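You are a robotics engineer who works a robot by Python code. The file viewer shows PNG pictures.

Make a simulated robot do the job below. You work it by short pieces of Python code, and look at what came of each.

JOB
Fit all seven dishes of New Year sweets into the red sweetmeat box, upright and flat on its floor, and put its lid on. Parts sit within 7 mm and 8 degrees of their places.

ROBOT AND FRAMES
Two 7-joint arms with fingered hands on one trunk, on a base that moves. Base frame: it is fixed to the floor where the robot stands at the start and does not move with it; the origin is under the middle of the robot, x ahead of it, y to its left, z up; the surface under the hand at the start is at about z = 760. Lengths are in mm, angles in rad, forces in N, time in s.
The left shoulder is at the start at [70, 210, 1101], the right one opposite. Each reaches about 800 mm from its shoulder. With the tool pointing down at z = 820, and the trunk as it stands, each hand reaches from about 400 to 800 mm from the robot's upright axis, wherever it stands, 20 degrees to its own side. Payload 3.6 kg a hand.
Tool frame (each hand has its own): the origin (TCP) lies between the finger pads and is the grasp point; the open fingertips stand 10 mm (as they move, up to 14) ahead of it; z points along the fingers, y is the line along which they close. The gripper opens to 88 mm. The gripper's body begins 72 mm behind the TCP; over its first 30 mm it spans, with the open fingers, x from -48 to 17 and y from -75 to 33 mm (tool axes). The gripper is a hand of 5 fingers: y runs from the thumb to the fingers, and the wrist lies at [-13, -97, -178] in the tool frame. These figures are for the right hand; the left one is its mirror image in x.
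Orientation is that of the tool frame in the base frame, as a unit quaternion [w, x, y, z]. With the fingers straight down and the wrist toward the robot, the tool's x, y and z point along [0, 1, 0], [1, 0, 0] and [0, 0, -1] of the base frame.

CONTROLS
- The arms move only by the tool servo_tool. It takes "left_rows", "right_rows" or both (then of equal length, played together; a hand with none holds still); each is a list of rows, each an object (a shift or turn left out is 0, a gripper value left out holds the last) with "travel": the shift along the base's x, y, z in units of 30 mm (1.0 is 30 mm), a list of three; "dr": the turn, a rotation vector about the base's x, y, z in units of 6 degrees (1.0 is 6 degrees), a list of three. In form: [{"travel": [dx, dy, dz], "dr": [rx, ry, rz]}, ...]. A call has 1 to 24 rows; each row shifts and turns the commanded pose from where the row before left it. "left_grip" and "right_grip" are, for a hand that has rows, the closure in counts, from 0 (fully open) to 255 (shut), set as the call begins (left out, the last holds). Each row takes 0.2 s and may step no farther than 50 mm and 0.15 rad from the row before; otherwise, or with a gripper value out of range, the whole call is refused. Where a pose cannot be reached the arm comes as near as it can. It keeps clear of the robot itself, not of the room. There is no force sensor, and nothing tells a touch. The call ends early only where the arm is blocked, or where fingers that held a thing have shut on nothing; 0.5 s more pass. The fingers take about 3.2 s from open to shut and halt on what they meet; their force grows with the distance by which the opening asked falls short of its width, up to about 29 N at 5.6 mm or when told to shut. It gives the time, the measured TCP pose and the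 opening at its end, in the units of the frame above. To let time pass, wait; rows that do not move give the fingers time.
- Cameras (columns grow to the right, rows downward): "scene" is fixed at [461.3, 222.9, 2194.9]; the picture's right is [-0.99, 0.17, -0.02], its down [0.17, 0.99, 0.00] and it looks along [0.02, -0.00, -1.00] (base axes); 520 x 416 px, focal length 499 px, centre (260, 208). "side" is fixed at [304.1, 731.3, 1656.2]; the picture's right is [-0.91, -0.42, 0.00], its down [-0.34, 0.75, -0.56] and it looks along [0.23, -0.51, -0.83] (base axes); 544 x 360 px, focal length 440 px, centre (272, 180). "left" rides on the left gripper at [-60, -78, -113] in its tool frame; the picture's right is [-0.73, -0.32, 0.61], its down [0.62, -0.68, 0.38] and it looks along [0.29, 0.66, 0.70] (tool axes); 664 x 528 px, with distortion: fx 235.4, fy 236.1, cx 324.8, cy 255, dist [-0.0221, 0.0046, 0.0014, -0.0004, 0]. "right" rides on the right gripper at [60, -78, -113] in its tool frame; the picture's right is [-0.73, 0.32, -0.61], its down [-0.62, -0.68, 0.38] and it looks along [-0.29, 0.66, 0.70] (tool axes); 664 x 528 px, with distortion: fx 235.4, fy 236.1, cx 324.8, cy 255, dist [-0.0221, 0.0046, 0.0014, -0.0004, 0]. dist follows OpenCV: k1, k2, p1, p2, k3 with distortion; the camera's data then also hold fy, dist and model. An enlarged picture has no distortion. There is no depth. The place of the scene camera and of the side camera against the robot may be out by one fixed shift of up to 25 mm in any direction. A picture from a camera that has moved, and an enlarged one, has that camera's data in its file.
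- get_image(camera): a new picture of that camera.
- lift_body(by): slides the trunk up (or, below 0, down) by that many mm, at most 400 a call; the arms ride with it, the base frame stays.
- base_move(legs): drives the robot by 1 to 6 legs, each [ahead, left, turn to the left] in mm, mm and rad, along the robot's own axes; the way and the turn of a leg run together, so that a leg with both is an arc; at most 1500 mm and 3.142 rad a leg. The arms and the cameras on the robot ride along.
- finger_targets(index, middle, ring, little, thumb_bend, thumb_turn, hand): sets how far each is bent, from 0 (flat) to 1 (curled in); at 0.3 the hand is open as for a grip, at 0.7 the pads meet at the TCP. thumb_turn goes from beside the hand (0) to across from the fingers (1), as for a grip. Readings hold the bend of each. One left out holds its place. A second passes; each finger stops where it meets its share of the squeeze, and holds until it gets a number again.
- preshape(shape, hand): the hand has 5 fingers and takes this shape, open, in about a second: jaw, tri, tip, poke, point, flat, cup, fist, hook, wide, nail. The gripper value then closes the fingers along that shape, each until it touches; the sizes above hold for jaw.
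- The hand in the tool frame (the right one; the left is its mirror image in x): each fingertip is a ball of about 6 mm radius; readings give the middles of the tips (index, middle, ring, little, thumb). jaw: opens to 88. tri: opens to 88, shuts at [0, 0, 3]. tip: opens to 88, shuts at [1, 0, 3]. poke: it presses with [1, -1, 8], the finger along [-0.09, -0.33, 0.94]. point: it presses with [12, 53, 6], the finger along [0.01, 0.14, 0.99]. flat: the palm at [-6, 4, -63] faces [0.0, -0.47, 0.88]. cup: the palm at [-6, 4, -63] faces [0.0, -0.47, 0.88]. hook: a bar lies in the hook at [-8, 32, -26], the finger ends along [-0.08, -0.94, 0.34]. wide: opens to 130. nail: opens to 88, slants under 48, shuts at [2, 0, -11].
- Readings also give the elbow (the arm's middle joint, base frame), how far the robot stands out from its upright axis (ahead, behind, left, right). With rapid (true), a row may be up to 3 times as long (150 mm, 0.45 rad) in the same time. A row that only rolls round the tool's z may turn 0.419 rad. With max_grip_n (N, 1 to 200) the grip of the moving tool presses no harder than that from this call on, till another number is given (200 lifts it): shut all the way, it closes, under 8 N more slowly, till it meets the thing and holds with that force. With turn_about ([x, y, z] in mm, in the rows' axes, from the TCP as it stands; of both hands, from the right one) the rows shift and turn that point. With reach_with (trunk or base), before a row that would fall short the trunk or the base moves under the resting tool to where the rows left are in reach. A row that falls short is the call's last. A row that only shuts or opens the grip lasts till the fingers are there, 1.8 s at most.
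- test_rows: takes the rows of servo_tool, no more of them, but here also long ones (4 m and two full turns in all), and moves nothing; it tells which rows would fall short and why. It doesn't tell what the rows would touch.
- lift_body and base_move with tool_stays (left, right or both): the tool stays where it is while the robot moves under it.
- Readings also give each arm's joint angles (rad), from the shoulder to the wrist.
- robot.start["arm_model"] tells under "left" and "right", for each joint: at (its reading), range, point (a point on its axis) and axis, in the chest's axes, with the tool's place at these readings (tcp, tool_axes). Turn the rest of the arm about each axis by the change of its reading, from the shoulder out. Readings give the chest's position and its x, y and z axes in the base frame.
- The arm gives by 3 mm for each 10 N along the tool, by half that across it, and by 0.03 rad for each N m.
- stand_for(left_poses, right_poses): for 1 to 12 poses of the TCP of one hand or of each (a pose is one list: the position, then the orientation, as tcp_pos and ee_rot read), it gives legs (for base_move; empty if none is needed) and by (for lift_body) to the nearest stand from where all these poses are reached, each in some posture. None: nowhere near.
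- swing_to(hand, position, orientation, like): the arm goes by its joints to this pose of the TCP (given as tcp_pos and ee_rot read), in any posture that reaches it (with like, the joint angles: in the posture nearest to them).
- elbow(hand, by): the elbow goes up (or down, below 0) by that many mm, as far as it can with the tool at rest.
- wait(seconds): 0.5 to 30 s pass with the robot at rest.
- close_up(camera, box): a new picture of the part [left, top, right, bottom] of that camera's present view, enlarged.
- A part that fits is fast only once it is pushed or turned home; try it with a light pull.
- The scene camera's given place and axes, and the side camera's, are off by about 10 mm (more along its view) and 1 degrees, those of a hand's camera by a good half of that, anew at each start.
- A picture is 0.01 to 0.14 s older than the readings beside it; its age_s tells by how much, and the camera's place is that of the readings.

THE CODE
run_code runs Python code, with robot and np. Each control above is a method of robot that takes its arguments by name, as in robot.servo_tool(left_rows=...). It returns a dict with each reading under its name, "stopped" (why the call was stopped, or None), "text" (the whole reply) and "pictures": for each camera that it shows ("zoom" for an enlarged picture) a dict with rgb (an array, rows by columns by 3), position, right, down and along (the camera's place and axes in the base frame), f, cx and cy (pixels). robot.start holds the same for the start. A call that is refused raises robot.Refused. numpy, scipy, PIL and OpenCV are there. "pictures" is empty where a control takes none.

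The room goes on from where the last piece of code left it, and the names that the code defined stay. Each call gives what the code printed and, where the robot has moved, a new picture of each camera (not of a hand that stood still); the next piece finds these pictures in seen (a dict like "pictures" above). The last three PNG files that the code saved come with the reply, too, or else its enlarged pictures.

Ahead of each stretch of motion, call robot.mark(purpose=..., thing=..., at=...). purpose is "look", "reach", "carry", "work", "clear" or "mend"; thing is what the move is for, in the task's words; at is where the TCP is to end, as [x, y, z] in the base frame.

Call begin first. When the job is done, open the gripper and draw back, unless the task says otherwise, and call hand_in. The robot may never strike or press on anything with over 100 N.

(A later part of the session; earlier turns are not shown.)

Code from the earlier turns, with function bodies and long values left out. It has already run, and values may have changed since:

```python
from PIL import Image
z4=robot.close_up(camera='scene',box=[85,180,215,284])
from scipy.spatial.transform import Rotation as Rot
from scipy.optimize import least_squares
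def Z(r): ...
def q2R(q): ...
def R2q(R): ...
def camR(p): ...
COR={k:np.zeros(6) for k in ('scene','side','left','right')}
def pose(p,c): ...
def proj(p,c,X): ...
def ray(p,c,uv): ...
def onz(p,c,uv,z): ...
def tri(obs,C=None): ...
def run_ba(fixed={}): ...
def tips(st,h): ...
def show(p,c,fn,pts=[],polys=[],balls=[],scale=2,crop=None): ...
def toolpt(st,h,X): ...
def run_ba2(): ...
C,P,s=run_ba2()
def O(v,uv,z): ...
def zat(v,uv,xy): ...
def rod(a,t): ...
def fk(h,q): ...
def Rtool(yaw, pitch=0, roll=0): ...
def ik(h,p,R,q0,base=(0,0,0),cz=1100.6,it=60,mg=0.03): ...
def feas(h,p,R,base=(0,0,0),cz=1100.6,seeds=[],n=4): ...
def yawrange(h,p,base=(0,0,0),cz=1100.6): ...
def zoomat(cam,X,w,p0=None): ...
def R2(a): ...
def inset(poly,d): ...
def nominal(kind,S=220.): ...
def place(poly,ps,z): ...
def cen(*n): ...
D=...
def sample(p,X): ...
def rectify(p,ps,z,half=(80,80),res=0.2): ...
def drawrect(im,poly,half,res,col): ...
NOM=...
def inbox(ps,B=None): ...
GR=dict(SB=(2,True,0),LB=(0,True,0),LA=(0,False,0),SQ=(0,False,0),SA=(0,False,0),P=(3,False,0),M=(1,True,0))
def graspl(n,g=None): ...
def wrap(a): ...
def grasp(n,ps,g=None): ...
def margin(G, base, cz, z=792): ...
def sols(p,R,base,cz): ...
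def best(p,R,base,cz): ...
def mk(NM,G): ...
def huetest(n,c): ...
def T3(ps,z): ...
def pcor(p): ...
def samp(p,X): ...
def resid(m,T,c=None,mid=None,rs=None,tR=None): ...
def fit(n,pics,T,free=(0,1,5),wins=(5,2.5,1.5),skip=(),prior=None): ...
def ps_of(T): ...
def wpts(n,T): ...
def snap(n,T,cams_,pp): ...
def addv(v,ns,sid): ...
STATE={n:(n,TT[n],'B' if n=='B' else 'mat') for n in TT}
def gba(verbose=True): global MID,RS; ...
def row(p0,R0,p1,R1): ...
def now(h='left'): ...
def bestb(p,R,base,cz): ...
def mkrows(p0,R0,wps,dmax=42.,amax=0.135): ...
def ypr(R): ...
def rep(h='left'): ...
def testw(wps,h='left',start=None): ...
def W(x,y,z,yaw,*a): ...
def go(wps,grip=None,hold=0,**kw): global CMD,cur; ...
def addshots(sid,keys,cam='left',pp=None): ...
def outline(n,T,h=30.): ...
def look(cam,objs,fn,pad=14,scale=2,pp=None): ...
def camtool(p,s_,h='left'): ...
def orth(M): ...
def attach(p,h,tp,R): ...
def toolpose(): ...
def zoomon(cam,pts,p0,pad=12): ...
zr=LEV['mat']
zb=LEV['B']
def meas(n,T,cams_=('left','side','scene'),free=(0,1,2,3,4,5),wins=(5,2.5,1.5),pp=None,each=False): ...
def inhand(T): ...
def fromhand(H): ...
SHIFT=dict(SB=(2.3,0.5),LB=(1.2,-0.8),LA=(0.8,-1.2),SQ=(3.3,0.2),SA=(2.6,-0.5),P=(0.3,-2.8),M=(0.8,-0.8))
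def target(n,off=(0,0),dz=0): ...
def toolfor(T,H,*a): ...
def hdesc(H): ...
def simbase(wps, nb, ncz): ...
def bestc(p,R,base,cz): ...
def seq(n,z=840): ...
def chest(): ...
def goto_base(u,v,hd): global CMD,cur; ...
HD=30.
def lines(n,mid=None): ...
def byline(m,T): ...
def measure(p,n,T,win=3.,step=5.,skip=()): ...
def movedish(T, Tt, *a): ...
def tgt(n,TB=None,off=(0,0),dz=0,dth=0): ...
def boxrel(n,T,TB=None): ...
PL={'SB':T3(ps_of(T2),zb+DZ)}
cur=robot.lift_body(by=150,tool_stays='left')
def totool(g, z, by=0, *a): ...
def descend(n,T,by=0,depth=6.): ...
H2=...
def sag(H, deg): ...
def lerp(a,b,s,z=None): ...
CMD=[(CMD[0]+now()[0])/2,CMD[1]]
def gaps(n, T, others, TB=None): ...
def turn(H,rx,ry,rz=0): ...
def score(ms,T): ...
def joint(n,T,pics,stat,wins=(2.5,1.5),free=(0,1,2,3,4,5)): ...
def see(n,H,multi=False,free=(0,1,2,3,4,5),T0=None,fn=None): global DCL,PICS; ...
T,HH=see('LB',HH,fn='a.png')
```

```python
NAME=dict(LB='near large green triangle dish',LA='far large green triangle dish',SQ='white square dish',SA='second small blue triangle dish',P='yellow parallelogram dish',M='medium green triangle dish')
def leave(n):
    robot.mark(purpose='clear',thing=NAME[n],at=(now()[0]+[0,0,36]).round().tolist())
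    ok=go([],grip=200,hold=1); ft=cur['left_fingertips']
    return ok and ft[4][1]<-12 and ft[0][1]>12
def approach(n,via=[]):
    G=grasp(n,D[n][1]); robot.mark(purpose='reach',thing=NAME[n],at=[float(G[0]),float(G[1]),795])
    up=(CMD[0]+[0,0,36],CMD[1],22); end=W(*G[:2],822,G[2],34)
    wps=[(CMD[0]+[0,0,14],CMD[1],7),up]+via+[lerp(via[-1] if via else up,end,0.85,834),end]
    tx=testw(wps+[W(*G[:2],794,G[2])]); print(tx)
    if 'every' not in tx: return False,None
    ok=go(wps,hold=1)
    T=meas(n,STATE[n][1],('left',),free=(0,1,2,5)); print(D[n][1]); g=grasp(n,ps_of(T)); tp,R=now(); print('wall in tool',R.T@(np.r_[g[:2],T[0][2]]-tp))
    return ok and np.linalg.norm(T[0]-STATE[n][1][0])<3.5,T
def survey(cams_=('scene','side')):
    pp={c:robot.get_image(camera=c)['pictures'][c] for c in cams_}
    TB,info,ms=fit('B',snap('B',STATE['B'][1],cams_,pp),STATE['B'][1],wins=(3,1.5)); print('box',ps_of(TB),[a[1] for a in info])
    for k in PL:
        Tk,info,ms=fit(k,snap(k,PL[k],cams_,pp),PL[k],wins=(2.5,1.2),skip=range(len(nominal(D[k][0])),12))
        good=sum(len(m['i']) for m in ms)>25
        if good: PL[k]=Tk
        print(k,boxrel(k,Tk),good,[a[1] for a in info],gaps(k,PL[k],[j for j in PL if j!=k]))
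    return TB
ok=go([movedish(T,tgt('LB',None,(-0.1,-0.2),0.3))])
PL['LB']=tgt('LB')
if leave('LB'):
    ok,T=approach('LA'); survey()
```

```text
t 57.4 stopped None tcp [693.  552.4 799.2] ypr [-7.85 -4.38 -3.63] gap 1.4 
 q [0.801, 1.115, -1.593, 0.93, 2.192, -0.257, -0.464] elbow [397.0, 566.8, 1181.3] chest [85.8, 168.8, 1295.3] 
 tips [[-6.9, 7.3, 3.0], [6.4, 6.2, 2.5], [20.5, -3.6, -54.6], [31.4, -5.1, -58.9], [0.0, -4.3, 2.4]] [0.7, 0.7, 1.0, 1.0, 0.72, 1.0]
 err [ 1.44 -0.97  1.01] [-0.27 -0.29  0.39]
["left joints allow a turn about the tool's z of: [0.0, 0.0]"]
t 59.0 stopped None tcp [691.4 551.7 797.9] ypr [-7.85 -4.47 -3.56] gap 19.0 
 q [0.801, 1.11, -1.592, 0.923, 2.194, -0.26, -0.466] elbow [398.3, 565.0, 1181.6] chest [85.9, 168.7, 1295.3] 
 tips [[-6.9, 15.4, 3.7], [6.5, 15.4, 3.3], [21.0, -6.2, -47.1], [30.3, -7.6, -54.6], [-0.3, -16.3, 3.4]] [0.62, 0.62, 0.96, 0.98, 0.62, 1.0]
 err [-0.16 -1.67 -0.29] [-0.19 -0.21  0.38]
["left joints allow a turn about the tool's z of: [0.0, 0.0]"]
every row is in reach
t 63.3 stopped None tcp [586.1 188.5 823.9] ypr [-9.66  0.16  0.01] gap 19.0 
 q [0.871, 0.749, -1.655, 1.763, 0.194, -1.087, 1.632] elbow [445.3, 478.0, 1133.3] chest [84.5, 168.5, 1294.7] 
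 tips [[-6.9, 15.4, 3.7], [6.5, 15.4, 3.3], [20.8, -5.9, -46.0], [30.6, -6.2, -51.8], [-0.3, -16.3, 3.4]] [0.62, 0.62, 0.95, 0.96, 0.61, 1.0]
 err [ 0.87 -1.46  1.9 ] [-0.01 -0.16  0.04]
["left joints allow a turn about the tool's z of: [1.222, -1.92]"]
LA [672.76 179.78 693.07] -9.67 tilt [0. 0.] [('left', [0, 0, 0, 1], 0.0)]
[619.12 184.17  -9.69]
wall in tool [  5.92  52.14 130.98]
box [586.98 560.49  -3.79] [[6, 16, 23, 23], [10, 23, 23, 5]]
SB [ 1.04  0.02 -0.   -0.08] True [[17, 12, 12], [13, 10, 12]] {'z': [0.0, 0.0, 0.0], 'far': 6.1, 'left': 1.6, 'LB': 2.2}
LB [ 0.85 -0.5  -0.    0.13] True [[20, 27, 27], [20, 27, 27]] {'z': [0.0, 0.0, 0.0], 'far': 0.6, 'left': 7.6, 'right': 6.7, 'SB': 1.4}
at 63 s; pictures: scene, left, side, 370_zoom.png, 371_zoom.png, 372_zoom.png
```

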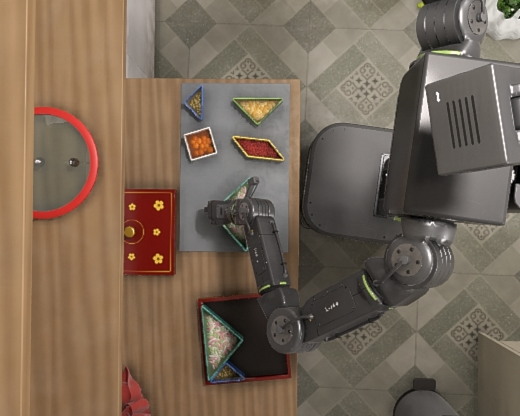

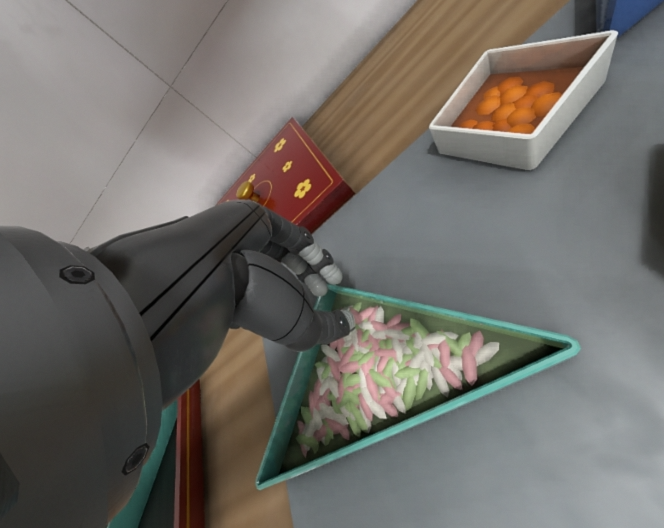

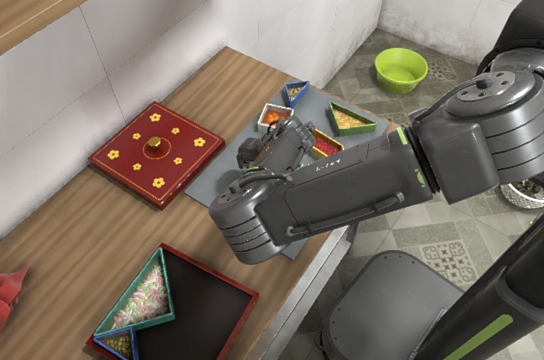

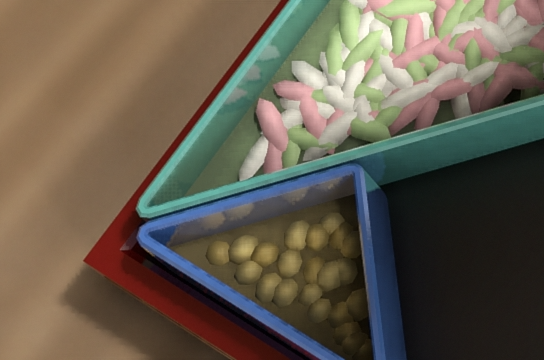

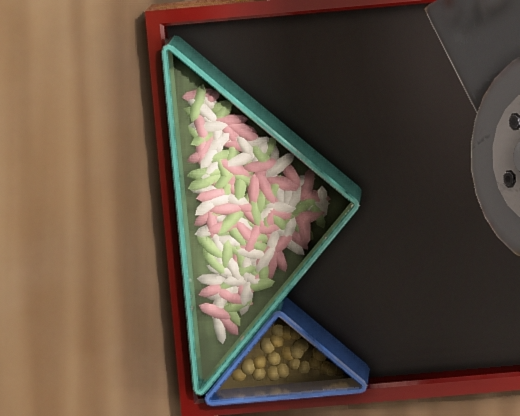

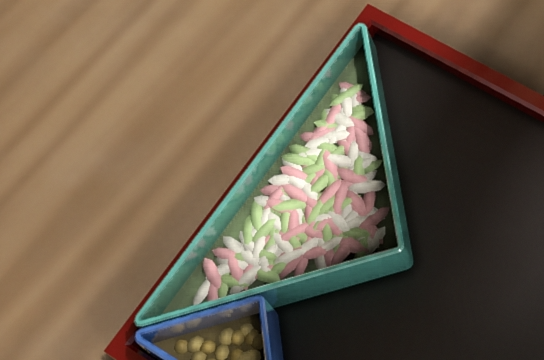

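```python
pl0=attach(dict(seen['left']),'left',*now())
c=onz(pl0,COR['left'],[(260,486),(576,347),(329,288)],zr); print(c)
e=c[0]-c[1]; ps=np.r_[c.mean(0)[:2],np.degrees(np.arctan2(e[1],e[0]))-90]
T=meas('LA',T3(ps,zr),('left',),free=(0,1,2,5)); T_=meas('LA',T3(ps_of(T),zr),('scene',),free=(0,1,5)); _=meas('LA',T,('left',))
for n in ('SQ','SA','P','M'): print(D[n][1]); _=meas(n,STATE[n][1],('scene',),free=(0,1,5))
lp=np.r_[np.mean([P[k] for k in ('LidA','LidB','LidC','LidD')],0)[:2],-9.9]; print(lp)
TL=meas('LID',T3(lp,zb),('scene','side'),free=(0,1,5))
zz=robot.close_up(camera='scene',box=[85,180,215,284]); Image.fromarray(np.hstack([Z(z4)['rgb'],Z(zz)['rgb']])).save('a.png')
```

```text
[[539.87 314.5  801.02]
 [498.39 120.56 801.02]
 [613.91 194.5  801.02]]
LA [552.59 211.86 801.05] -12.1 tilt [0. 0.] [('left', [20, 27, 19], 0.03)]
LA [553.5  211.54 801.02] -12.11 tilt [0. 0.] [('scene', [2, 19, 19], 0.09)]
LA [552.58 212.03 801.52] -12.15 tilt [0.45 0.41] [('left', [20, 27, 19], 0.01)]
[622.18   3.96   7.36]
SQ [622.07   4.   801.02] 7.35 tilt [0. 0.] [('scene', [12, 12, 12, 12], 0.01)]
[ 615.24 -112.4   -10.23]
SA [ 615.17 -112.36  801.02] -10.22 tilt [0. 0.] [('scene', [17, 12, 12], 0.09)]
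[464.38  42.08 -15.44]
P [464.41  42.07 801.02] -15.5 tilt [0. 0.] [('scene', [12, 18, 12, 18], 0.02)]
[448.29 -71.75  80.28]
M [448.24 -71.69 801.02] 80.3 tilt [0. 0.] [('scene', [26, 18, 18], 0.09)]
[853.13 215.37  -9.9 ]
LID [853.55 215.35 786.85] -9.68 tilt [0. 0.] [('scene', [23, 14, 0, 13], 0.2), ('side', [22, 23, 23, 23], 0.4)]
at 63 s; pictures: a.png
```

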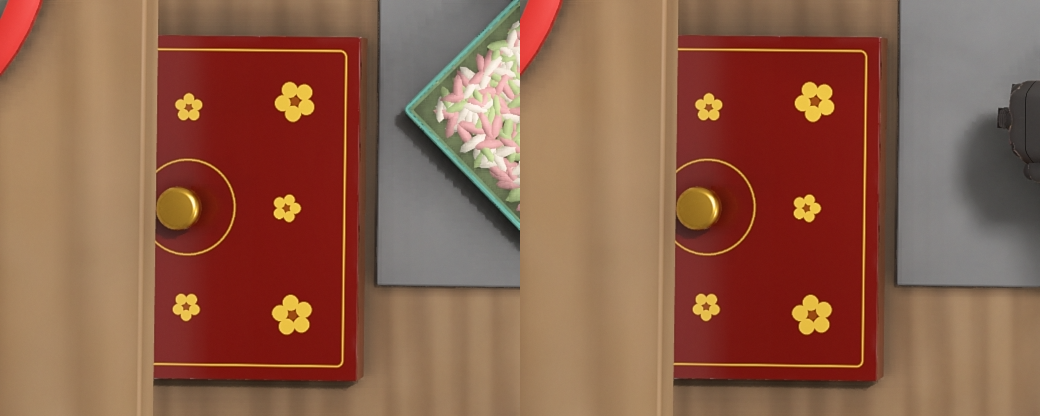

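```python
D['LA'][1]=np.r_[553.2,211.6,-12.1]; STATE['LA']=('LA',T3(D['LA'][1],zr),'mat')
G=grasp('LA',D['LA'][1]); robot.mark(purpose='reach',thing=NAME['LA'],at=[float(G[0]),float(G[1]),795])
def pinchlift(n,T):
    go([],grip=255,hold=1)
    T,H=see(n,inhand(T))
    robot.mark(purpose='carry',thing=NAME[n],at=toolfor(tgt(n),H)[0].round().tolist())
    ok=go([(CMD[0]+[0,0,14],CMD[1],7),(CMD[0]+[0,0,56],CMD[1],21)])
    return see(n,sag(H,3),multi=True,fn='a.png')
print(testw([W(*G[:2],818,G[2]),W(*G[:2],794,G[2])]))
ok=go([W(*G[:2],818,G[2],26)],hold=1)
T=meas('LA',STATE['LA'][1],('left',),free=(0,1,2,5))
if ok and np.linalg.norm(T[0]-STATE['LA'][1][0])<3.5:
    ok,T=descend('LA',T,0,5.5)
    if ok: T,HH=pinchlift('LA',T)
```

```text
every row is in reach
t 64.5 stopped None tcp [521.2 217.8 819.8] ypr [-11.77   0.07   0.09] gap 19.0 
 q [0.78, 0.862, -1.71, 1.97, 0.033, -1.157, 1.719] elbow [421.5, 508.7, 1135.9] chest [84.4, 168.6, 1294.6] 
 tips [[-6.9, 15.4, 3.7], [6.5, 15.4, 3.3], [20.8, -5.9, -46.0], [30.6, -6.2, -51.8], [-0.3, -16.3, 3.4]] [0.62, 0.62, 0.95, 0.96, 0.61, 1.0]
 err [ 1.62 -1.01  1.8 ] [ 0.07 -0.09  0.33]
["left joints allow a turn about the tool's z of: [1.396, -0.349]"]
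LA [554.57 212.15 801.13] -12.06 tilt [0. 0.] [('left', [14, 27, 7, 19, 0, 0, 7, 7], 0.09)]
t 65.9 stopped None tcp [521.2 220.  794.8] ypr [-12.25   0.16   0.02] gap 19.0 
 q [0.74, 0.831, -1.71, 1.88, -0.009, -1.096, 1.735] elbow [416.5, 504.8, 1125.3] chest [84.2, 168.7, 1294.6] 
 tips [[-6.9, 15.4, 3.7], [6.5, 15.4, 3.3], [20.8, -5.9, -46.0], [30.6, -6.2, -51.8], [-0.3, -16.3, 3.4]] [0.62, 0.62, 0.95, 0.96, 0.61, 1.0]
 err [ 1.89 -0.35  0.97] [ 0.05 -0.25  0.14]
["left joints allow a turn about the tool's z of: [5.934, -0.349]"]
LA [553.46 212.48 801.36] -12.06 tilt [0. 0.] [('left', [16, 27, 8, 16, 0, 0, 4, 7], 0.09)]
wall in tool [-0.62 -1.25 -6.57]
t 67.7 stopped None tcp [521.  219.7 794.4] ypr [-12.25   0.16   0.02] gap 0.3 
 q [0.738, 0.829, -1.71, 1.88, -0.012, -1.098, 1.737] elbow [413.7, 505.7, 1121.7] chest [84.5, 168.7, 1294.6] 
 tips [[-7.2, 4.8, 2.9], [8.2, 4.1, 2.5], [20.7, -5.8, -50.9], [30.5, -5.5, -56.0], [-0.7, -6.3, 2.2]] [0.71, 0.71, 0.99, 1.0, 0.7, 1.0]
 err [ 1.69 -0.65  0.57] [ 0.05 -0.25  0.14]
["left joints allow a turn about the tool's z of: [5.934, -0.349]"]
   [('left', [16, 27, 8, 21, 0, 0, 7, 7]), ('side', [0, 15, 22]), ('scene', [13, 27, 27])] [('B', 1), ('SB', 0), ('LB', 0)] dc [0.69 0.   0.88 0.01 0.06 0.05]
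LA hand (array([ 0.26, 33.81, -7.51]), array([ 1.21, -0.04,  0.  ])) rel [  -9.48 -276.32   -3.78  -97.31] tilt [-0.08  0.01] 
   {'z': [-3.8, -3.8, -3.7], 'right': -337.5}
t 69.0 stopped None tcp [521.  219.5 850.5] ypr [-12.25  -0.     0.  ] gap 0.3 
 q [0.824, 0.913, -1.689, 2.07, 0.091, -1.201, 1.672] elbow [422.4, 522.6, 1150.6] chest [84.4, 168.8, 1295.1] 
 tips [[-7.8, 6.3, 3.3], [7.2, 6.2, 3.7], [21.0, -3.5, -55.1], [30.8, -3.9, -58.6], [-0.2, -4.0, 1.0]] [0.7, 0.69, 1.0, 1.0, 0.7, 1.0]
 err [ 1.69 -0.85  0.67] [ 0.07 -0.09  0.14]
["left joints allow a turn about the tool's z of: [1.222, -0.175]"]
   [('left', [12, 27, 8, 21, 0, 0, 8, 8]), ('side', [0, 6, 23]), ('scene', [9, 27, 27, 14, 0, 0, 5])] [('B', 9), ('SB', 9), ('LB', 34)] dc [ 0.17 -0.07 -0.03 -0.03  0.01  0.01]
LA hand (array([-1.02, 36.12,  6.37]), array([ -1.97, -22.62,  -2.11])) rel [ -13.53 -277.3    39.37 -100.  ] tilt [21.89 -3.37] 
   {'z': [50.9, 57.8, 15.6], 'right': -336.0}
at 69 s; pictures: scene, left, side, a.png
```

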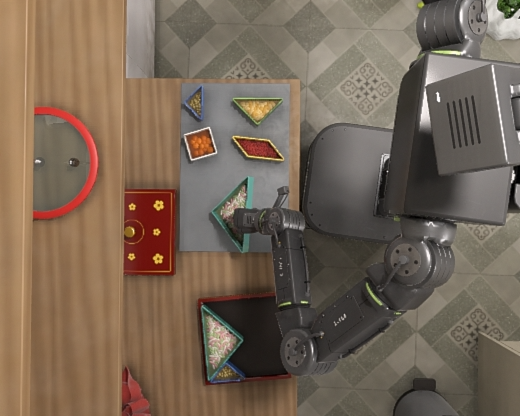

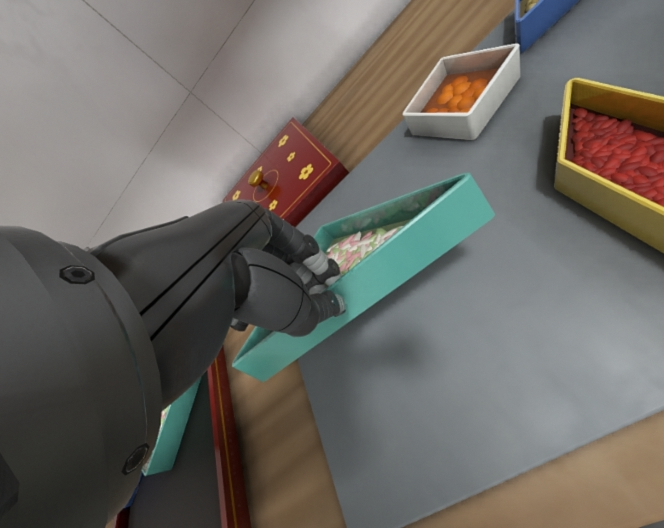

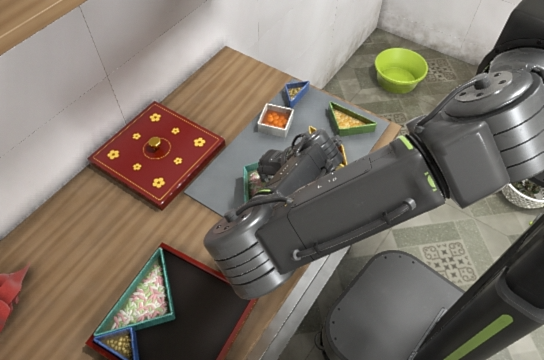

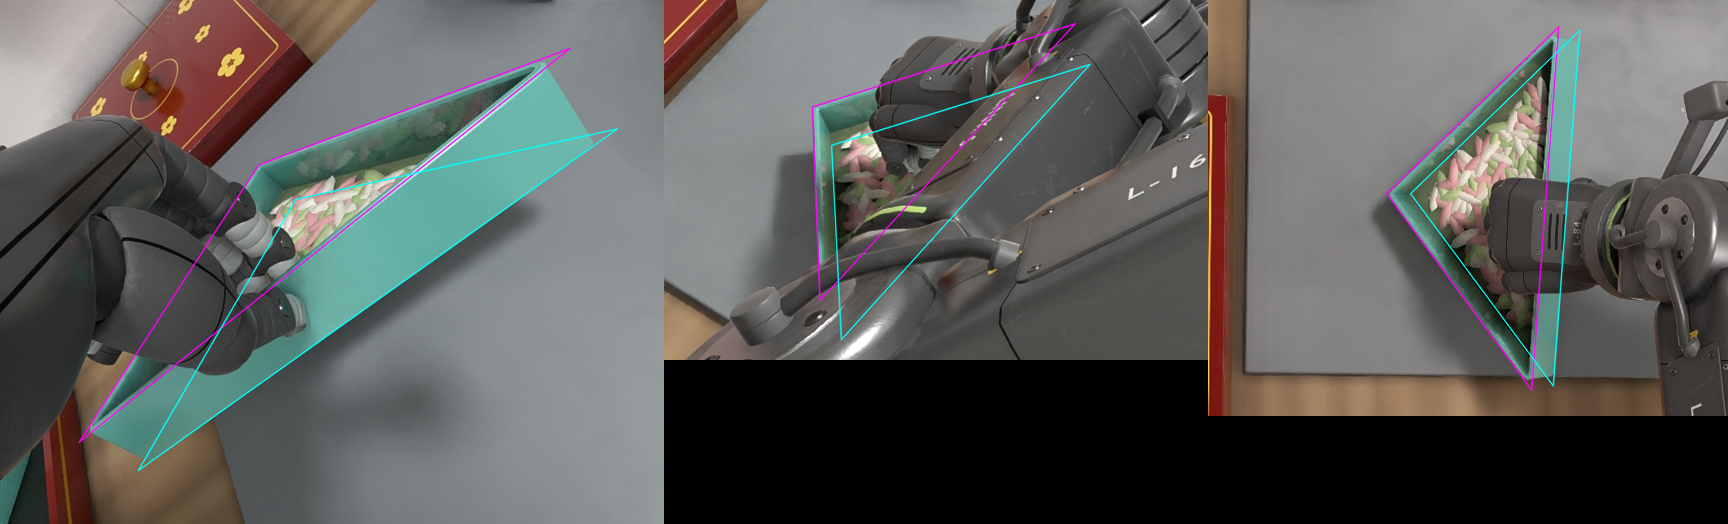

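```python
cp,h0=chest(); nb=(cp[0],cp[1],h0); SHIFT['LA']=(1.0,-1.1)
for rem in (0,5,10,15,22):
    Hc=sag(HH,-rem); w=toolfor(tgt('LA',None,(-3,0),50),Hc); w2=toolfor(tgt('LA'),Hc)
    for c in (1295,1350,1400):
        print(rem,ypr(w[1]).round(),c,bestc(w[0],w[1],nb,c)[0],bestc(w2[0],w2[1],nb,c)[:2],testw(simbase([w,w2],nb,c))[:110])
```

```text
0 [87. 23.  1.] 1295 3 (6, array([ 0.28, -0.29,  0.64,  1.26, -1.49, -1.27,  1.64])) left hand would fall short: row 1 (row 1: the arm would meet the robot's body; short by 41.0 mm and 0.297 rad;
0 [87. 23.  1.] 1350 6 (10, array([ 0.33, -0.2 ,  0.67,  0.95, -1.53, -1.23,  1.86])) every row is in reach
0 [87. 23.  1.] 1400 10 (17, array([ 0.56, -0.1 ,  1.17,  0.41, -2.12, -1.12,  2.24])) every row is in reach
5 [88. 18.  1.] 1295 3 (6, array([ 0.27, -0.29,  0.65,  1.33, -1.37, -1.27,  1.55])) left hand would fall short: row 1 (row 1: the arm would meet the robot's body; short by 44.0 mm and 0.332 rad;
5 [88. 18.  1.] 1350 6 (10, array([ 0.31, -0.21,  0.67,  1.04, -1.41, -1.21,  1.76])) every row is in reach
5 [88. 18.  1.] 1400 10 (16, array([ 0.42, -0.11,  0.75,  0.64, -1.55, -1.13,  2.03])) every row is in reach
10 [88. 13.  1.] 1295 3 (7, array([ 0.27, -0.28,  0.65,  1.38, -1.25, -1.28,  1.46])) every row is in reach
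10 [88. 13.  1.] 1350 7 (11, array([ 0.3 , -0.21,  0.67,  1.12, -1.28, -1.2 ,  1.65])) every row is in reach
10 [88. 13.  1.] 1400 10 (16, array([ 0.37, -0.11,  0.68,  0.77, -1.35, -1.12,  1.89])) every row is in reach
15 [88.  8.  1.] 1295 2 (6, array([ 0.27, -0.27,  0.66,  1.43, -1.14, -1.3 ,  1.38])) every row is in reach
15 [88.  8.  1.] 1350 6 (11, array([ 0.28, -0.2 ,  0.68,  1.18, -1.16, -1.2 ,  1.56])) every row is in reach
15 [88.  8.  1.] 1400 11 (16, array([ 0.34, -0.11,  0.69,  0.87, -1.22, -1.11,  1.77])) every row is in reach
22 [88.  1.  1.] 1295 6 (11, array([ 1.32,  0.81, -2.37,  1.48, -2.02,  1.21, -0.29])) every row is in reach
22 [88.  1.  1.] 1350 11 (15, array([ 1.13,  0.71, -2.29,  1.24, -2.03,  1.13, -0.33])) every row is in reach
22 [88.  1.  1.] 1400 15 (19, array([ 0.93,  0.61, -2.15,  0.96, -2.05,  1.07, -0.43])) every row is in reach
at 69 s; pictures: scene, side
```

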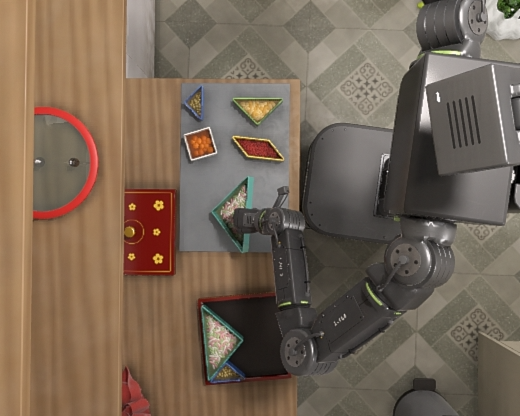

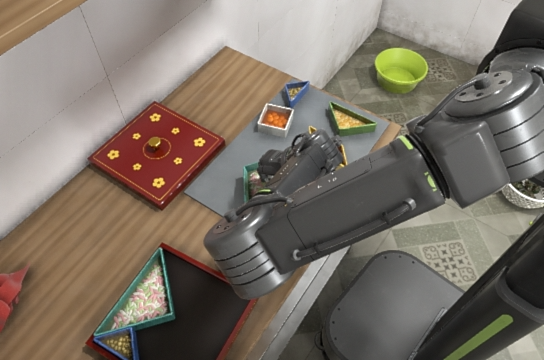

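```python
cur=robot.lift_body(by=55); rep(); CMD=list(now())
T,HH=see('LA',HH,fn='a.png')
tilt=np.degrees(np.arccos(T[1][2,2])); Hc=sag(HH,-max(0,tilt-15))
w=toolfor(tgt('LA',None,(-4,-3),50),Hc); w2=toolfor(tgt('LA'),sag(HH,-(tilt-3)))
tx=testw([w,w2]); print(tilt,w[0],ypr(w[1]),w2[0],ypr(w2[1]),tx)
if 'every' in tx and tilt<32:
    m1=lerp(CMD,w,0.25); m1=(m1[0],Rtool(ypr(m1[1])[0],14))
    if 'every' in testw([m1,w,w2]): ok=go([m1,w])
    else: ok=go([w])
    T,HH=see('LA',HH,multi=True,fn='a.png')
```

```text
t 70.3 stopped None tcp [521.  219.6 906.1] ypr [-12.34   0.07   0.09] gap 0.3 
 q [0.822, 0.909, -1.691, 2.065, 0.089, -1.197, 1.674] elbow [420.4, 521.7, 1201.9] chest [86.0, 168.2, 1352.0] 
 tips [[-6.3, 5.5, 2.9], [7.2, 6.2, 3.7], [22.5, -3.2, -55.4], [30.8, -3.9, -58.6], [-0.2, -4.0, 1.0]] [0.7, 0.69, 1.0, 1.0, 0.7, 1.0]
   [('left', [11, 27, 8, 21, 0, 0, 8, 7]), ('side', [0, 6, 16]), ('scene', [9, 27, 26, 14, 0, 0, 1])] [('B', 14), ('SB', 52), ('LB', 95)] dc [ 0.73 -0.66  0.19 -0.1   0.07 -0.01]
LA hand (array([-1.09, 35.98,  6.57]), array([ -1.84, -23.03,  -2.19])) rel [ -13.77 -277.99   94.35  -99.87] tilt [22.28 -3.42] 
   {'z': [106.2, 113.0, 70.2], 'right': -336.8}
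23.167716637000098 [576.26 448.25 846.89] [87.5  14.91  1.52] [580.48 451.57 797.2 ] [87.82  2.92  1.47] every row is in reach
t 73.8 stopped None tcp [575.6 446.6 846.3] ypr [87.63 14.92  1.35] gap 0.3 
 q [0.173, -0.173, 0.442, 1.374, -1.141, -1.414, 1.56] elbow [272.6, 287.7, 1055.7] chest [85.0, 167.1, 1349.3] 
 tips [[-6.3, 5.5, 2.9], [8.1, 4.3, 4.4], [22.5, -3.2, -55.4], [30.8, -3.9, -58.6], [-0.3, -5.3, 2.2]] [0.7, 0.7, 1.0, 1.0, 0.7, 1.0]
 err [-0.66 -1.65 -0.59] [-0.   -0.16  0.08]
["left joints allow a turn about the tool's z of: [5.236, 0.0]"]
   [('left', [14, 27, 8, 21, 0, 0, 8, 7]), ('side', [15, 27, 27, 0, 0, 14, 7, 0, 8]), ('scene', [13, 27, 27, 6, 0, 0, 1, 1])] [('B', 10), ('SB', 53), ('LB', 53)] dc [ 0.12 -1.5   0.25 -0.11  0.17  0.11]
LA hand (array([ 1.76, 35.61,  7.11]), array([  3.42, -23.9 ,   0.29])) rel [-5.52 -6.58 44.04  5.03] tilt [0.54 9.12] 
   {'z': [50.9, 48.3, 33.6], 'far': 10.2, 'near': 4.9, 'right': -15.4, 'LB': 3.8}
at 74 s; pictures: scene, right, left, side, a.png
```

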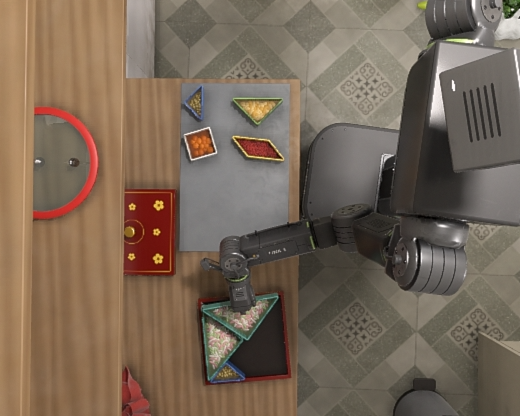

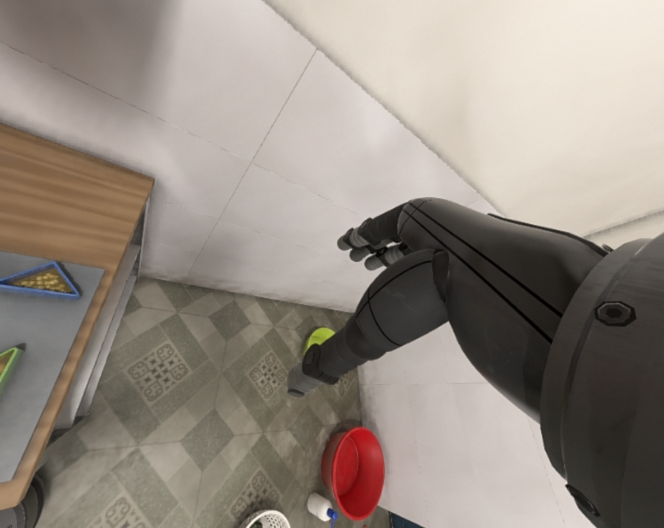

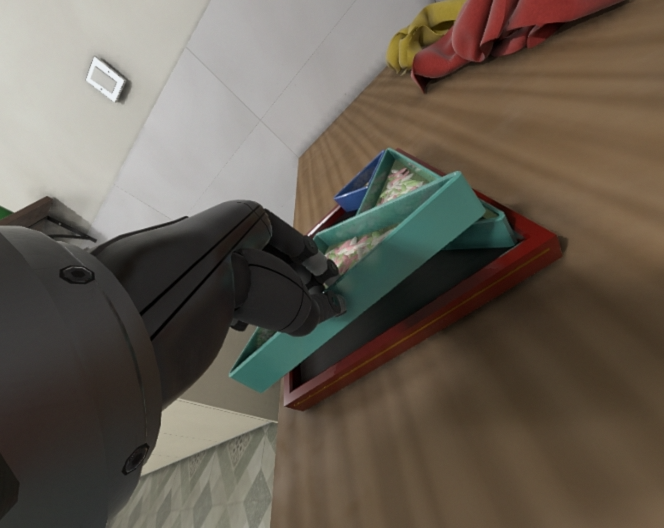

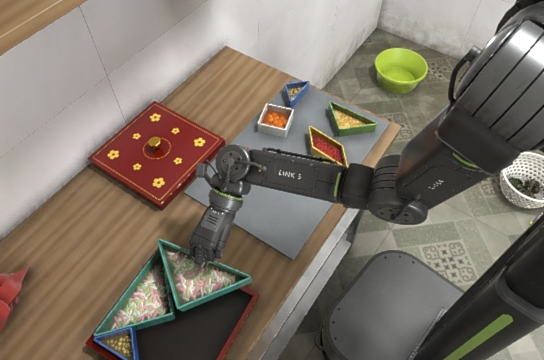

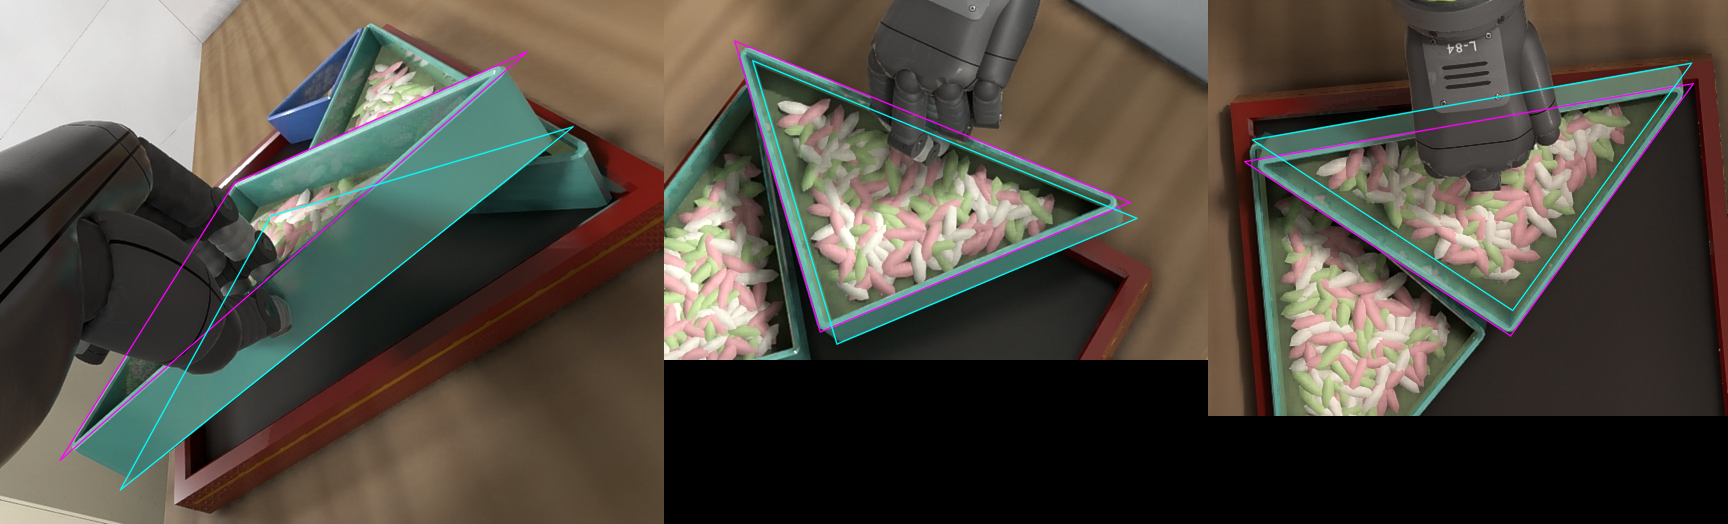

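```python
def tilted(n,Tt,deg):
    g=graspl(n); m=g[:2]/np.linalg.norm(g[:2]); c=Tt[0]+Tt[1]@np.r_[g[:2]+1.55*m,-HD]; ax=Tt[1]@np.array([m[1],-m[0],0]); Rr=rod(ax,np.radians(deg))
    return c+Rr@(Tt[0]-c),Rr@Tt[1]
plan=[tilted('LA',tgt('LA',None,(-4.5,-4),49),9),tilted('LA',tgt('LA',None,(-4.5,-2),28),9),tilted('LA',tgt('LA',None,(-4.5,-0.5),18),9)]
for Tt in plan: print(gaps('LA',Tt,PL))
wps=[movedish(T,Tt,8) for Tt in plan]; tx=testw(wps); print(tx)
if 'every' in tx:
    ok=go(wps); T,HH=see('LA',HH,fn='a.png')
```

```text
{'z': [48.5, 48.5, 32.8], 'far': 10.6, 'near': 3.6, 'right': -3.4, 'LB': 8.0}
{'z': [27.5, 27.5, 11.8], 'far': 10.6, 'near': 3.6, 'right': -1.4, 'LB': 6.6}
{'z': [17.5, 17.5, 1.8], 'far': 10.6, 'near': 3.6, 'right': 0.1, 'LB': 5.5}
every row is in reach
t 75.4 stopped None tcp [574.2 454.6 815.5] ypr [82.84 15.27  0.73] gap 0.3 
 q [0.098, -0.03, 0.267, 1.292, -0.983, -1.398, 1.67] elbow [267.5, 336.5, 1048.6] chest [85.0, 167.5, 1349.1] 
 tips [[-6.3, 5.5, 2.9], [8.1, 4.3, 4.4], [22.5, -3.2, -55.4], [30.8, -3.9, -58.6], [-0.3, -5.3, 2.2]] [0.7, 0.7, 1.0, 1.0, 0.7, 1.0]
 err [-1.38 -0.55  0.75] [ 0.17 -0.05  0.11]
["left joints allow a turn about the tool's z of: [5.061, -1.92]"]
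   [('left', [14, 25, 8, 21, 0, 0, 7, 7]), ('side', [15, 27, 27, 0, 0, 14, 4, 0, 7]), ('scene', [13, 27, 27, 14, 0, 0, 7, 1])] [('B', 6), ('SB', 50), ('LB', 61)] dc [ 0.25 -1.64  0.04 -0.1   0.14  0.08]
LA hand (array([ 1.8 , 35.53,  7.07]), array([  3.4 , -23.92,   0.46])) rel [-4.21  1.23 13.64  0.02] tilt [0.85 8.75] 
   {'z': [19.5, 18.5, 3.6], 'far': 11.4, 'near': 2.9, 'right': 1.0, 'LB': 5.4}
at 75 s; pictures: scene, left, side, a.png
```

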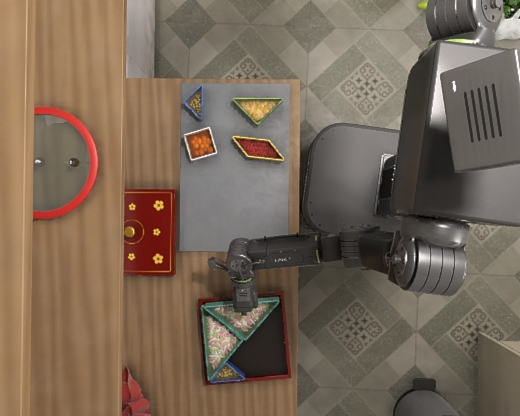

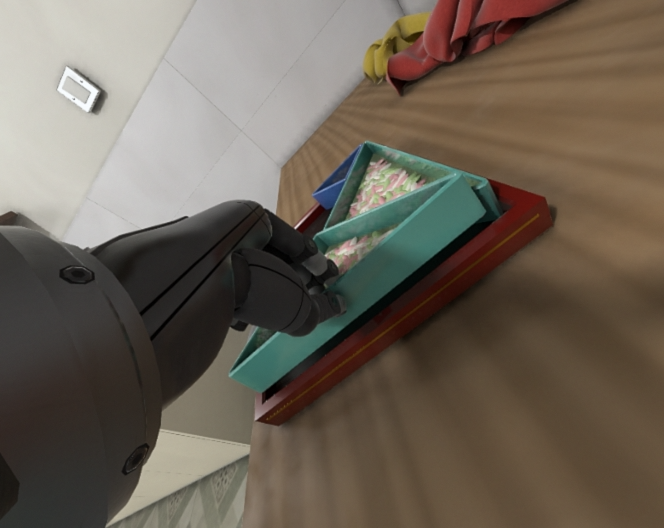

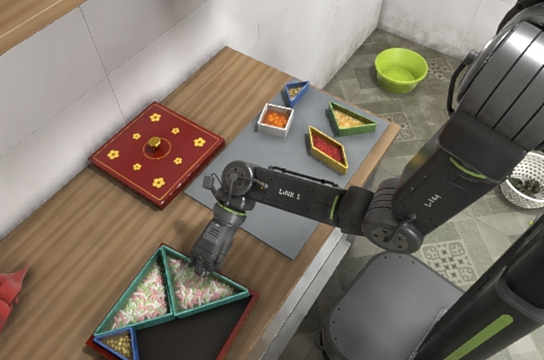

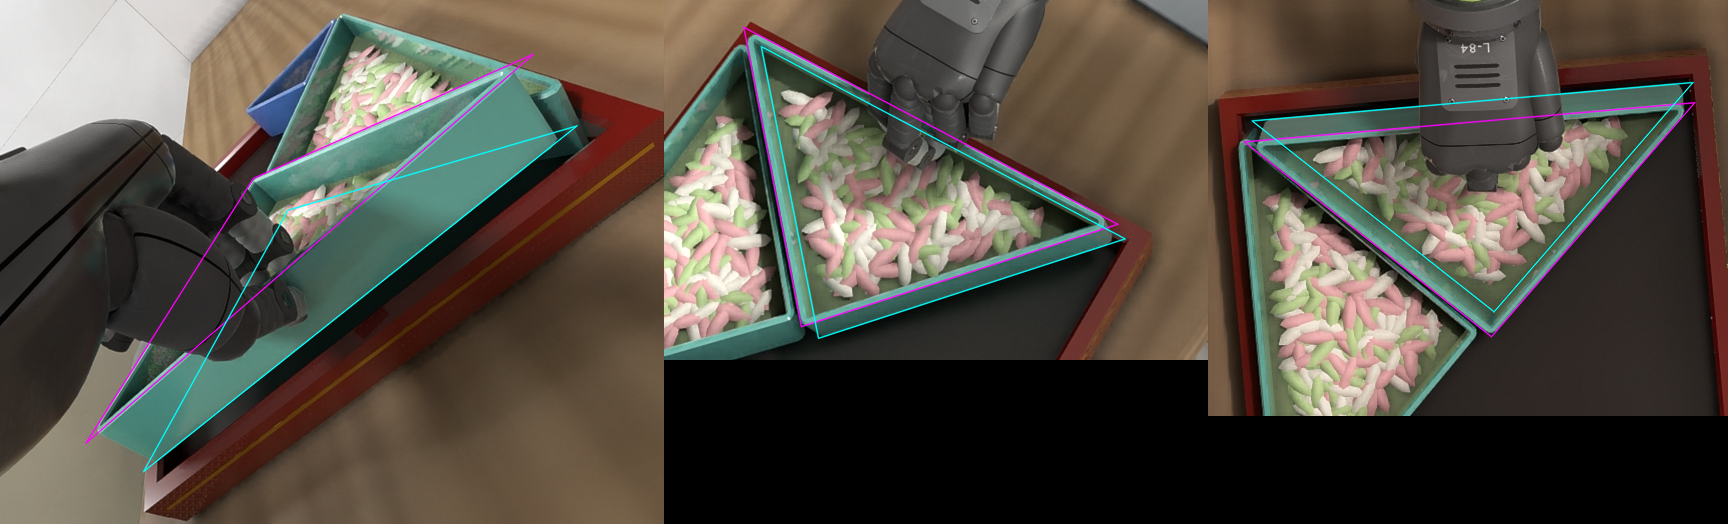

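```python
def moveH(T,H,Tt,Hn,*a):
    p,R=toolfor(T,H); p2,R2_=toolfor(Tt,Hn); return (CMD[0]+p2-p,R2_@R.T@CMD[1])+a
wps=[moveH(T,HH,tilted('LA',tgt('LA',None,(-4.2,0.8),9),5),sag(HH,-8),4),moveH(T,HH,tilted('LA',tgt('LA',None,(-2.5,0.8),2),1),sag(HH,-19),3)]
tx=testw(wps); print(tx,[(w[0],ypr(w[1])) for w in wps])
if 'every' in tx:
    ok=go(wps); T,HH=see('LA',sag(HH,-19),fn='a.png')
```

```text
every row is in reach [(array([576.51, 454.35, 804.7 ]), array([82.83, 10.93,  0.68])), (array([578.17, 453.22, 798.13]), array([82.95,  3.93,  0.89]))]
t 76.9 stopped None tcp [579.  453.7 798.1] ypr [82.64  4.1   0.49] gap 0.3 
 q [0.11, -0.019, 0.354, 1.304, -0.787, -1.335, 1.552] elbow [271.5, 338.9, 1048.3] chest [84.7, 167.6, 1349.1] 
 tips [[-7.9, 3.6, 3.0], [8.1, 2.7, 2.0], [22.5, -3.2, -55.4], [30.8, -3.9, -58.6], [-0.3, -5.7, 2.5]] [0.71, 0.71, 1.0, 1.0, 0.7, 1.0]
 err [ 0.83  0.48 -0.03] [ 0.13 -0.41 -0.34]
["left joints allow a turn about the tool's z of: [1.92, -1.396]"]
   [('left', [14, 27, 9, 0, 0, 0, 5, 6]), ('side', [12, 27, 27, 0, 0, 14, 4, 0, 7]), ('scene', [13, 27, 27, 0, 0, 0, 7, 2])] [('B', 13), ('SB', 51), ('LB', 81)] dc [ 0.31  0.31 -1.04  0.1  -0.08 -0.02]
LA hand (array([ 2.18, 34.25, -4.61]), array([ 3.88, -4.87,  0.51])) rel [-0.79 -0.87  1.12  0.33] tilt [0.76 0.57] 
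   {'z': [2.8, 0.2, 0.4], 'far': 7.9, 'near': 6.4, 'right': 0.1, 'LB': 2.8}
at 77 s; pictures: scene, left, side, a.png
```

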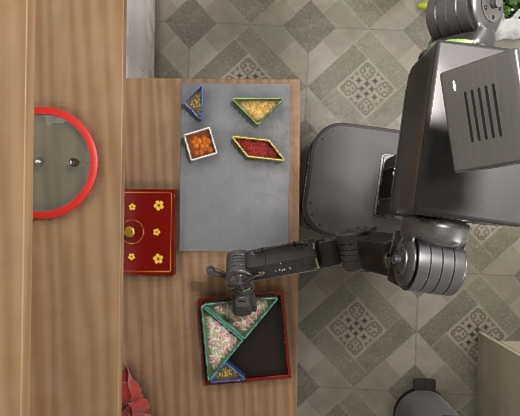

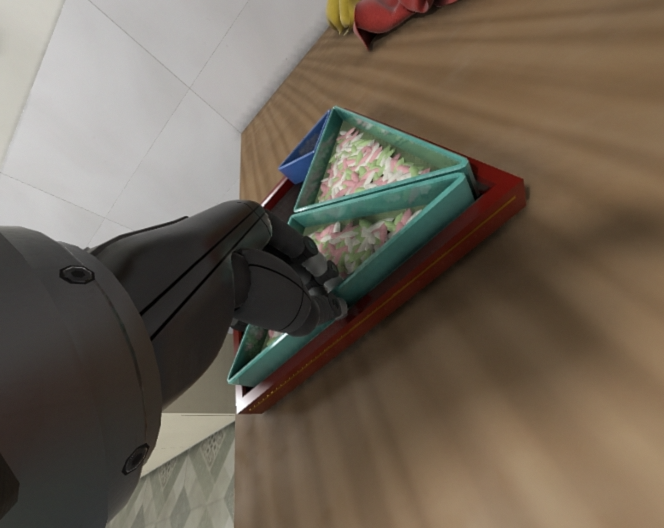

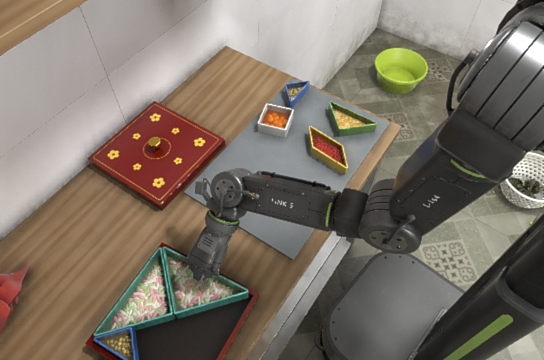

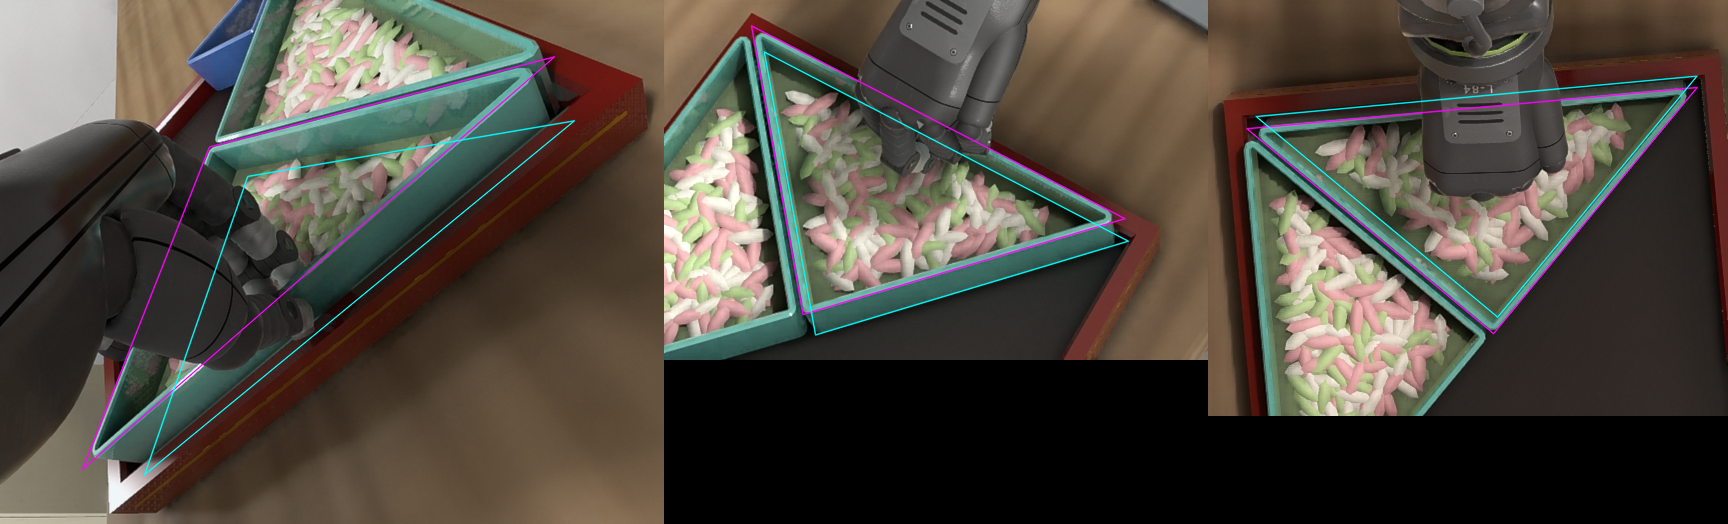

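```python
ok=go([movedish(T,tgt('LA',None,(0.1,0.1),0.2))])
PL['LA']=tgt('LA')
if leave('LA'):
    ok=go([(CMD[0]+[0,0,14],CMD[1],7),(CMD[0]+[0,0,40],CMD[1],26)]); survey()
po=mk(NOM,GR); cp,h0=chest(); nb=(cp[0],cp[1],h0)
def seq(n,z=845,pt=18):
    a=po[n+'_pick'];b=po[n+'_put']; return [W(*a[:2],z,a[2]),W(*a[:2],795,a[2]),(np.r_[b[:2],z],Rtool(b[2],pt)),(np.r_[b[:2],797],Rtool(b[2],pt))]
for c in (1146,1175,1200,1230,1300,1350):
    print(c,[[bestc(w[0],w[1],nb,c)[0] for w in seq(n)] for n in ('SQ','SA','P','M')],bestc(np.array([854,215,805.]),Rtool(-10),nb,c)[::3],testw(simbase(seq('SQ')+seq('SA')+seq('P'),nb,c))[:150])
```

```text
t 77.4 stopped None tcp [579.6 451.9 798.3] ypr [82.66  4.48 -0.06] gap 0.3 
 q [0.11, -0.019, 0.353, 1.295, -0.794, -1.325, 1.567] elbow [271.5, 338.9, 1048.3] chest [84.9, 167.5, 1350.8] 
 tips [[-5.9, 3.6, 2.9], [8.1, 2.7, 2.0], [22.5, -3.2, -55.4], [30.8, -3.9, -58.6], [-0.3, -5.7, 2.5]] [0.71, 0.71, 1.0, 1.0, 0.7, 1.0]
 err [-0.17 -1.01  1.46] [-0.13 -0.24 -0.04]
["left joints allow a turn about the tool's z of: [1.92, -1.745]"]
t 79.0 stopped None tcp [580.  453.8 796.3] ypr [82.65  4.59  0.07] gap 20.1 
 q [0.11, -0.019, 0.353, 1.292, -0.796, -1.321, 1.569] elbow [270.2, 335.8, 1047.3] chest [85.1, 167.6, 1350.8] 
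 tips [[-7.7, 16.5, 3.0], [6.7, 15.3, 3.0], [20.9, -4.6, -47.6], [30.4, -8.1, -53.8], [-0.2, -16.9, 2.1]] [0.61, 0.62, 0.96, 0.97, 0.6, 1.0]
 err [ 0.23  0.89 -0.54] [-0.01 -0.13 -0.03]
["left joints allow a turn about the tool's z of: [1.92, -1.745]"]
t 80.2 stopped None tcp [577.3 453.2 838.7] ypr [82.66  4.48 -0.06] gap 20.1 
 q [0.087, -0.059, 0.38, 1.475, -0.805, -1.408, 1.443] elbow [262.5, 326.6, 1049.8] chest [84.4, 167.3, 1351.2] 
 tips [[-7.7, 16.5, 3.0], [6.7, 15.3, 3.0], [21.4, -6.1, -47.0], [30.7, -7.2, -51.8], [-0.2, -16.9, 2.1]] [0.61, 0.62, 0.95, 0.97, 0.61, 1.0]
 err [-2.47  0.29  1.86] [-0.13 -0.24 -0.04]
["left joints allow a turn about the tool's z of: [4.887, -0.175]"]
box [586.98 560.5   -3.79] [[23, 5, 23, 23], [12, 15, 23, 5]]
SB [ 1.02 -0.04 -0.   -0.03] True [[17, 12, 12], [13, 10, 12]] {'z': [0.0, 0.0, 0.0], 'far': 6.1, 'left': 1.7, 'LB': 1.4}
LB [ 0.81 -0.49 -0.    0.15] True [[20, 27, 27], [20, 27, 27]] {'z': [0.0, 0.0, 0.0], 'far': 0.6, 'left': 7.6, 'right': 6.7, 'SB': 1.3, 'LA': 1.6}
LA [ 0.05 -0.99 -0.    0.48] True [[13, 27, 27], [15, 27, 27]] {'z': [0.0, 0.0, 0.0], 'far': 6.8, 'near': 7.5, 'right': -0.1, 'LB': 1.7}
1146 [[14, 14, 9, 15], [14, 14, 21, 27], [30, 34, 11, 18], [25, 25, 23, 27]] (36, 583) left hand would fall short: row 1, 2, 3, 5, 6, 7 (row 1: the arm would meet the robot's body; short by 421.0 mm and 1.117 rad; another posture of the 
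1175 [[14, 14, 13, 21], [14, 13, 25, 31], [32, 38, 15, 22], [24, 24, 25, 29]] (28, 592) left hand would fall short: row 1, 2, 3, 5, 6, 7 (row 1: the arm would meet the robot's body; short by 402.0 mm and 1.082 rad; another posture of the 
1200 [[14, 14, 19, 28], [14, 12, 28, 35], [35, 41, 19, 26], [25, 25, 27, 31]] (-99, np.float64(600.8851880957303)) left hand would fall short: row 1, 2, 3, 5, 6, 7 (row 1: the arm would meet the robot's body; short by 385.0 mm and 1.065 rad; another posture of the 
1230 [[14, 15, 25, 32], [13, 9, 32, 36], [39, 45, 23, 28], [24, 26, 29, 33]] (-99, np.float64(612.3979905531183)) left hand would fall short: row 1, 2, 3, 5, 6 (row 1: the arm would meet the robot's body; short by 360.0 mm and 1.012 rad; another posture of the arm
1300 [[15, 18, 35, 39], [6, -99, 39, 45], [45, 49, 28, 34], [27, 31, 34, 38]] (-99, np.float64(643.9130177865858)) left hand would fall short: row 5, 6 (row 5: the arm would meet the robot's body; short by 10.0 mm and 0.017 rad; another posture of the arm reaches t
1350 [[18, 16, 40, 44], [-99, -99, 44, 49], [49, 47, 34, 40], [31, 30, 38, 42]] (-99, np.float64(670.0033261679537)) left hand would fall short: row 5, 6, 7 (row 5: the arm would meet the robot's body; short by 39.0 mm and 0.052 rad; another posture of the arm reache
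at 80 s; pictures: scene, left, side, 494_zoom.png, 495_zoom.png, 496_zoom.png
```

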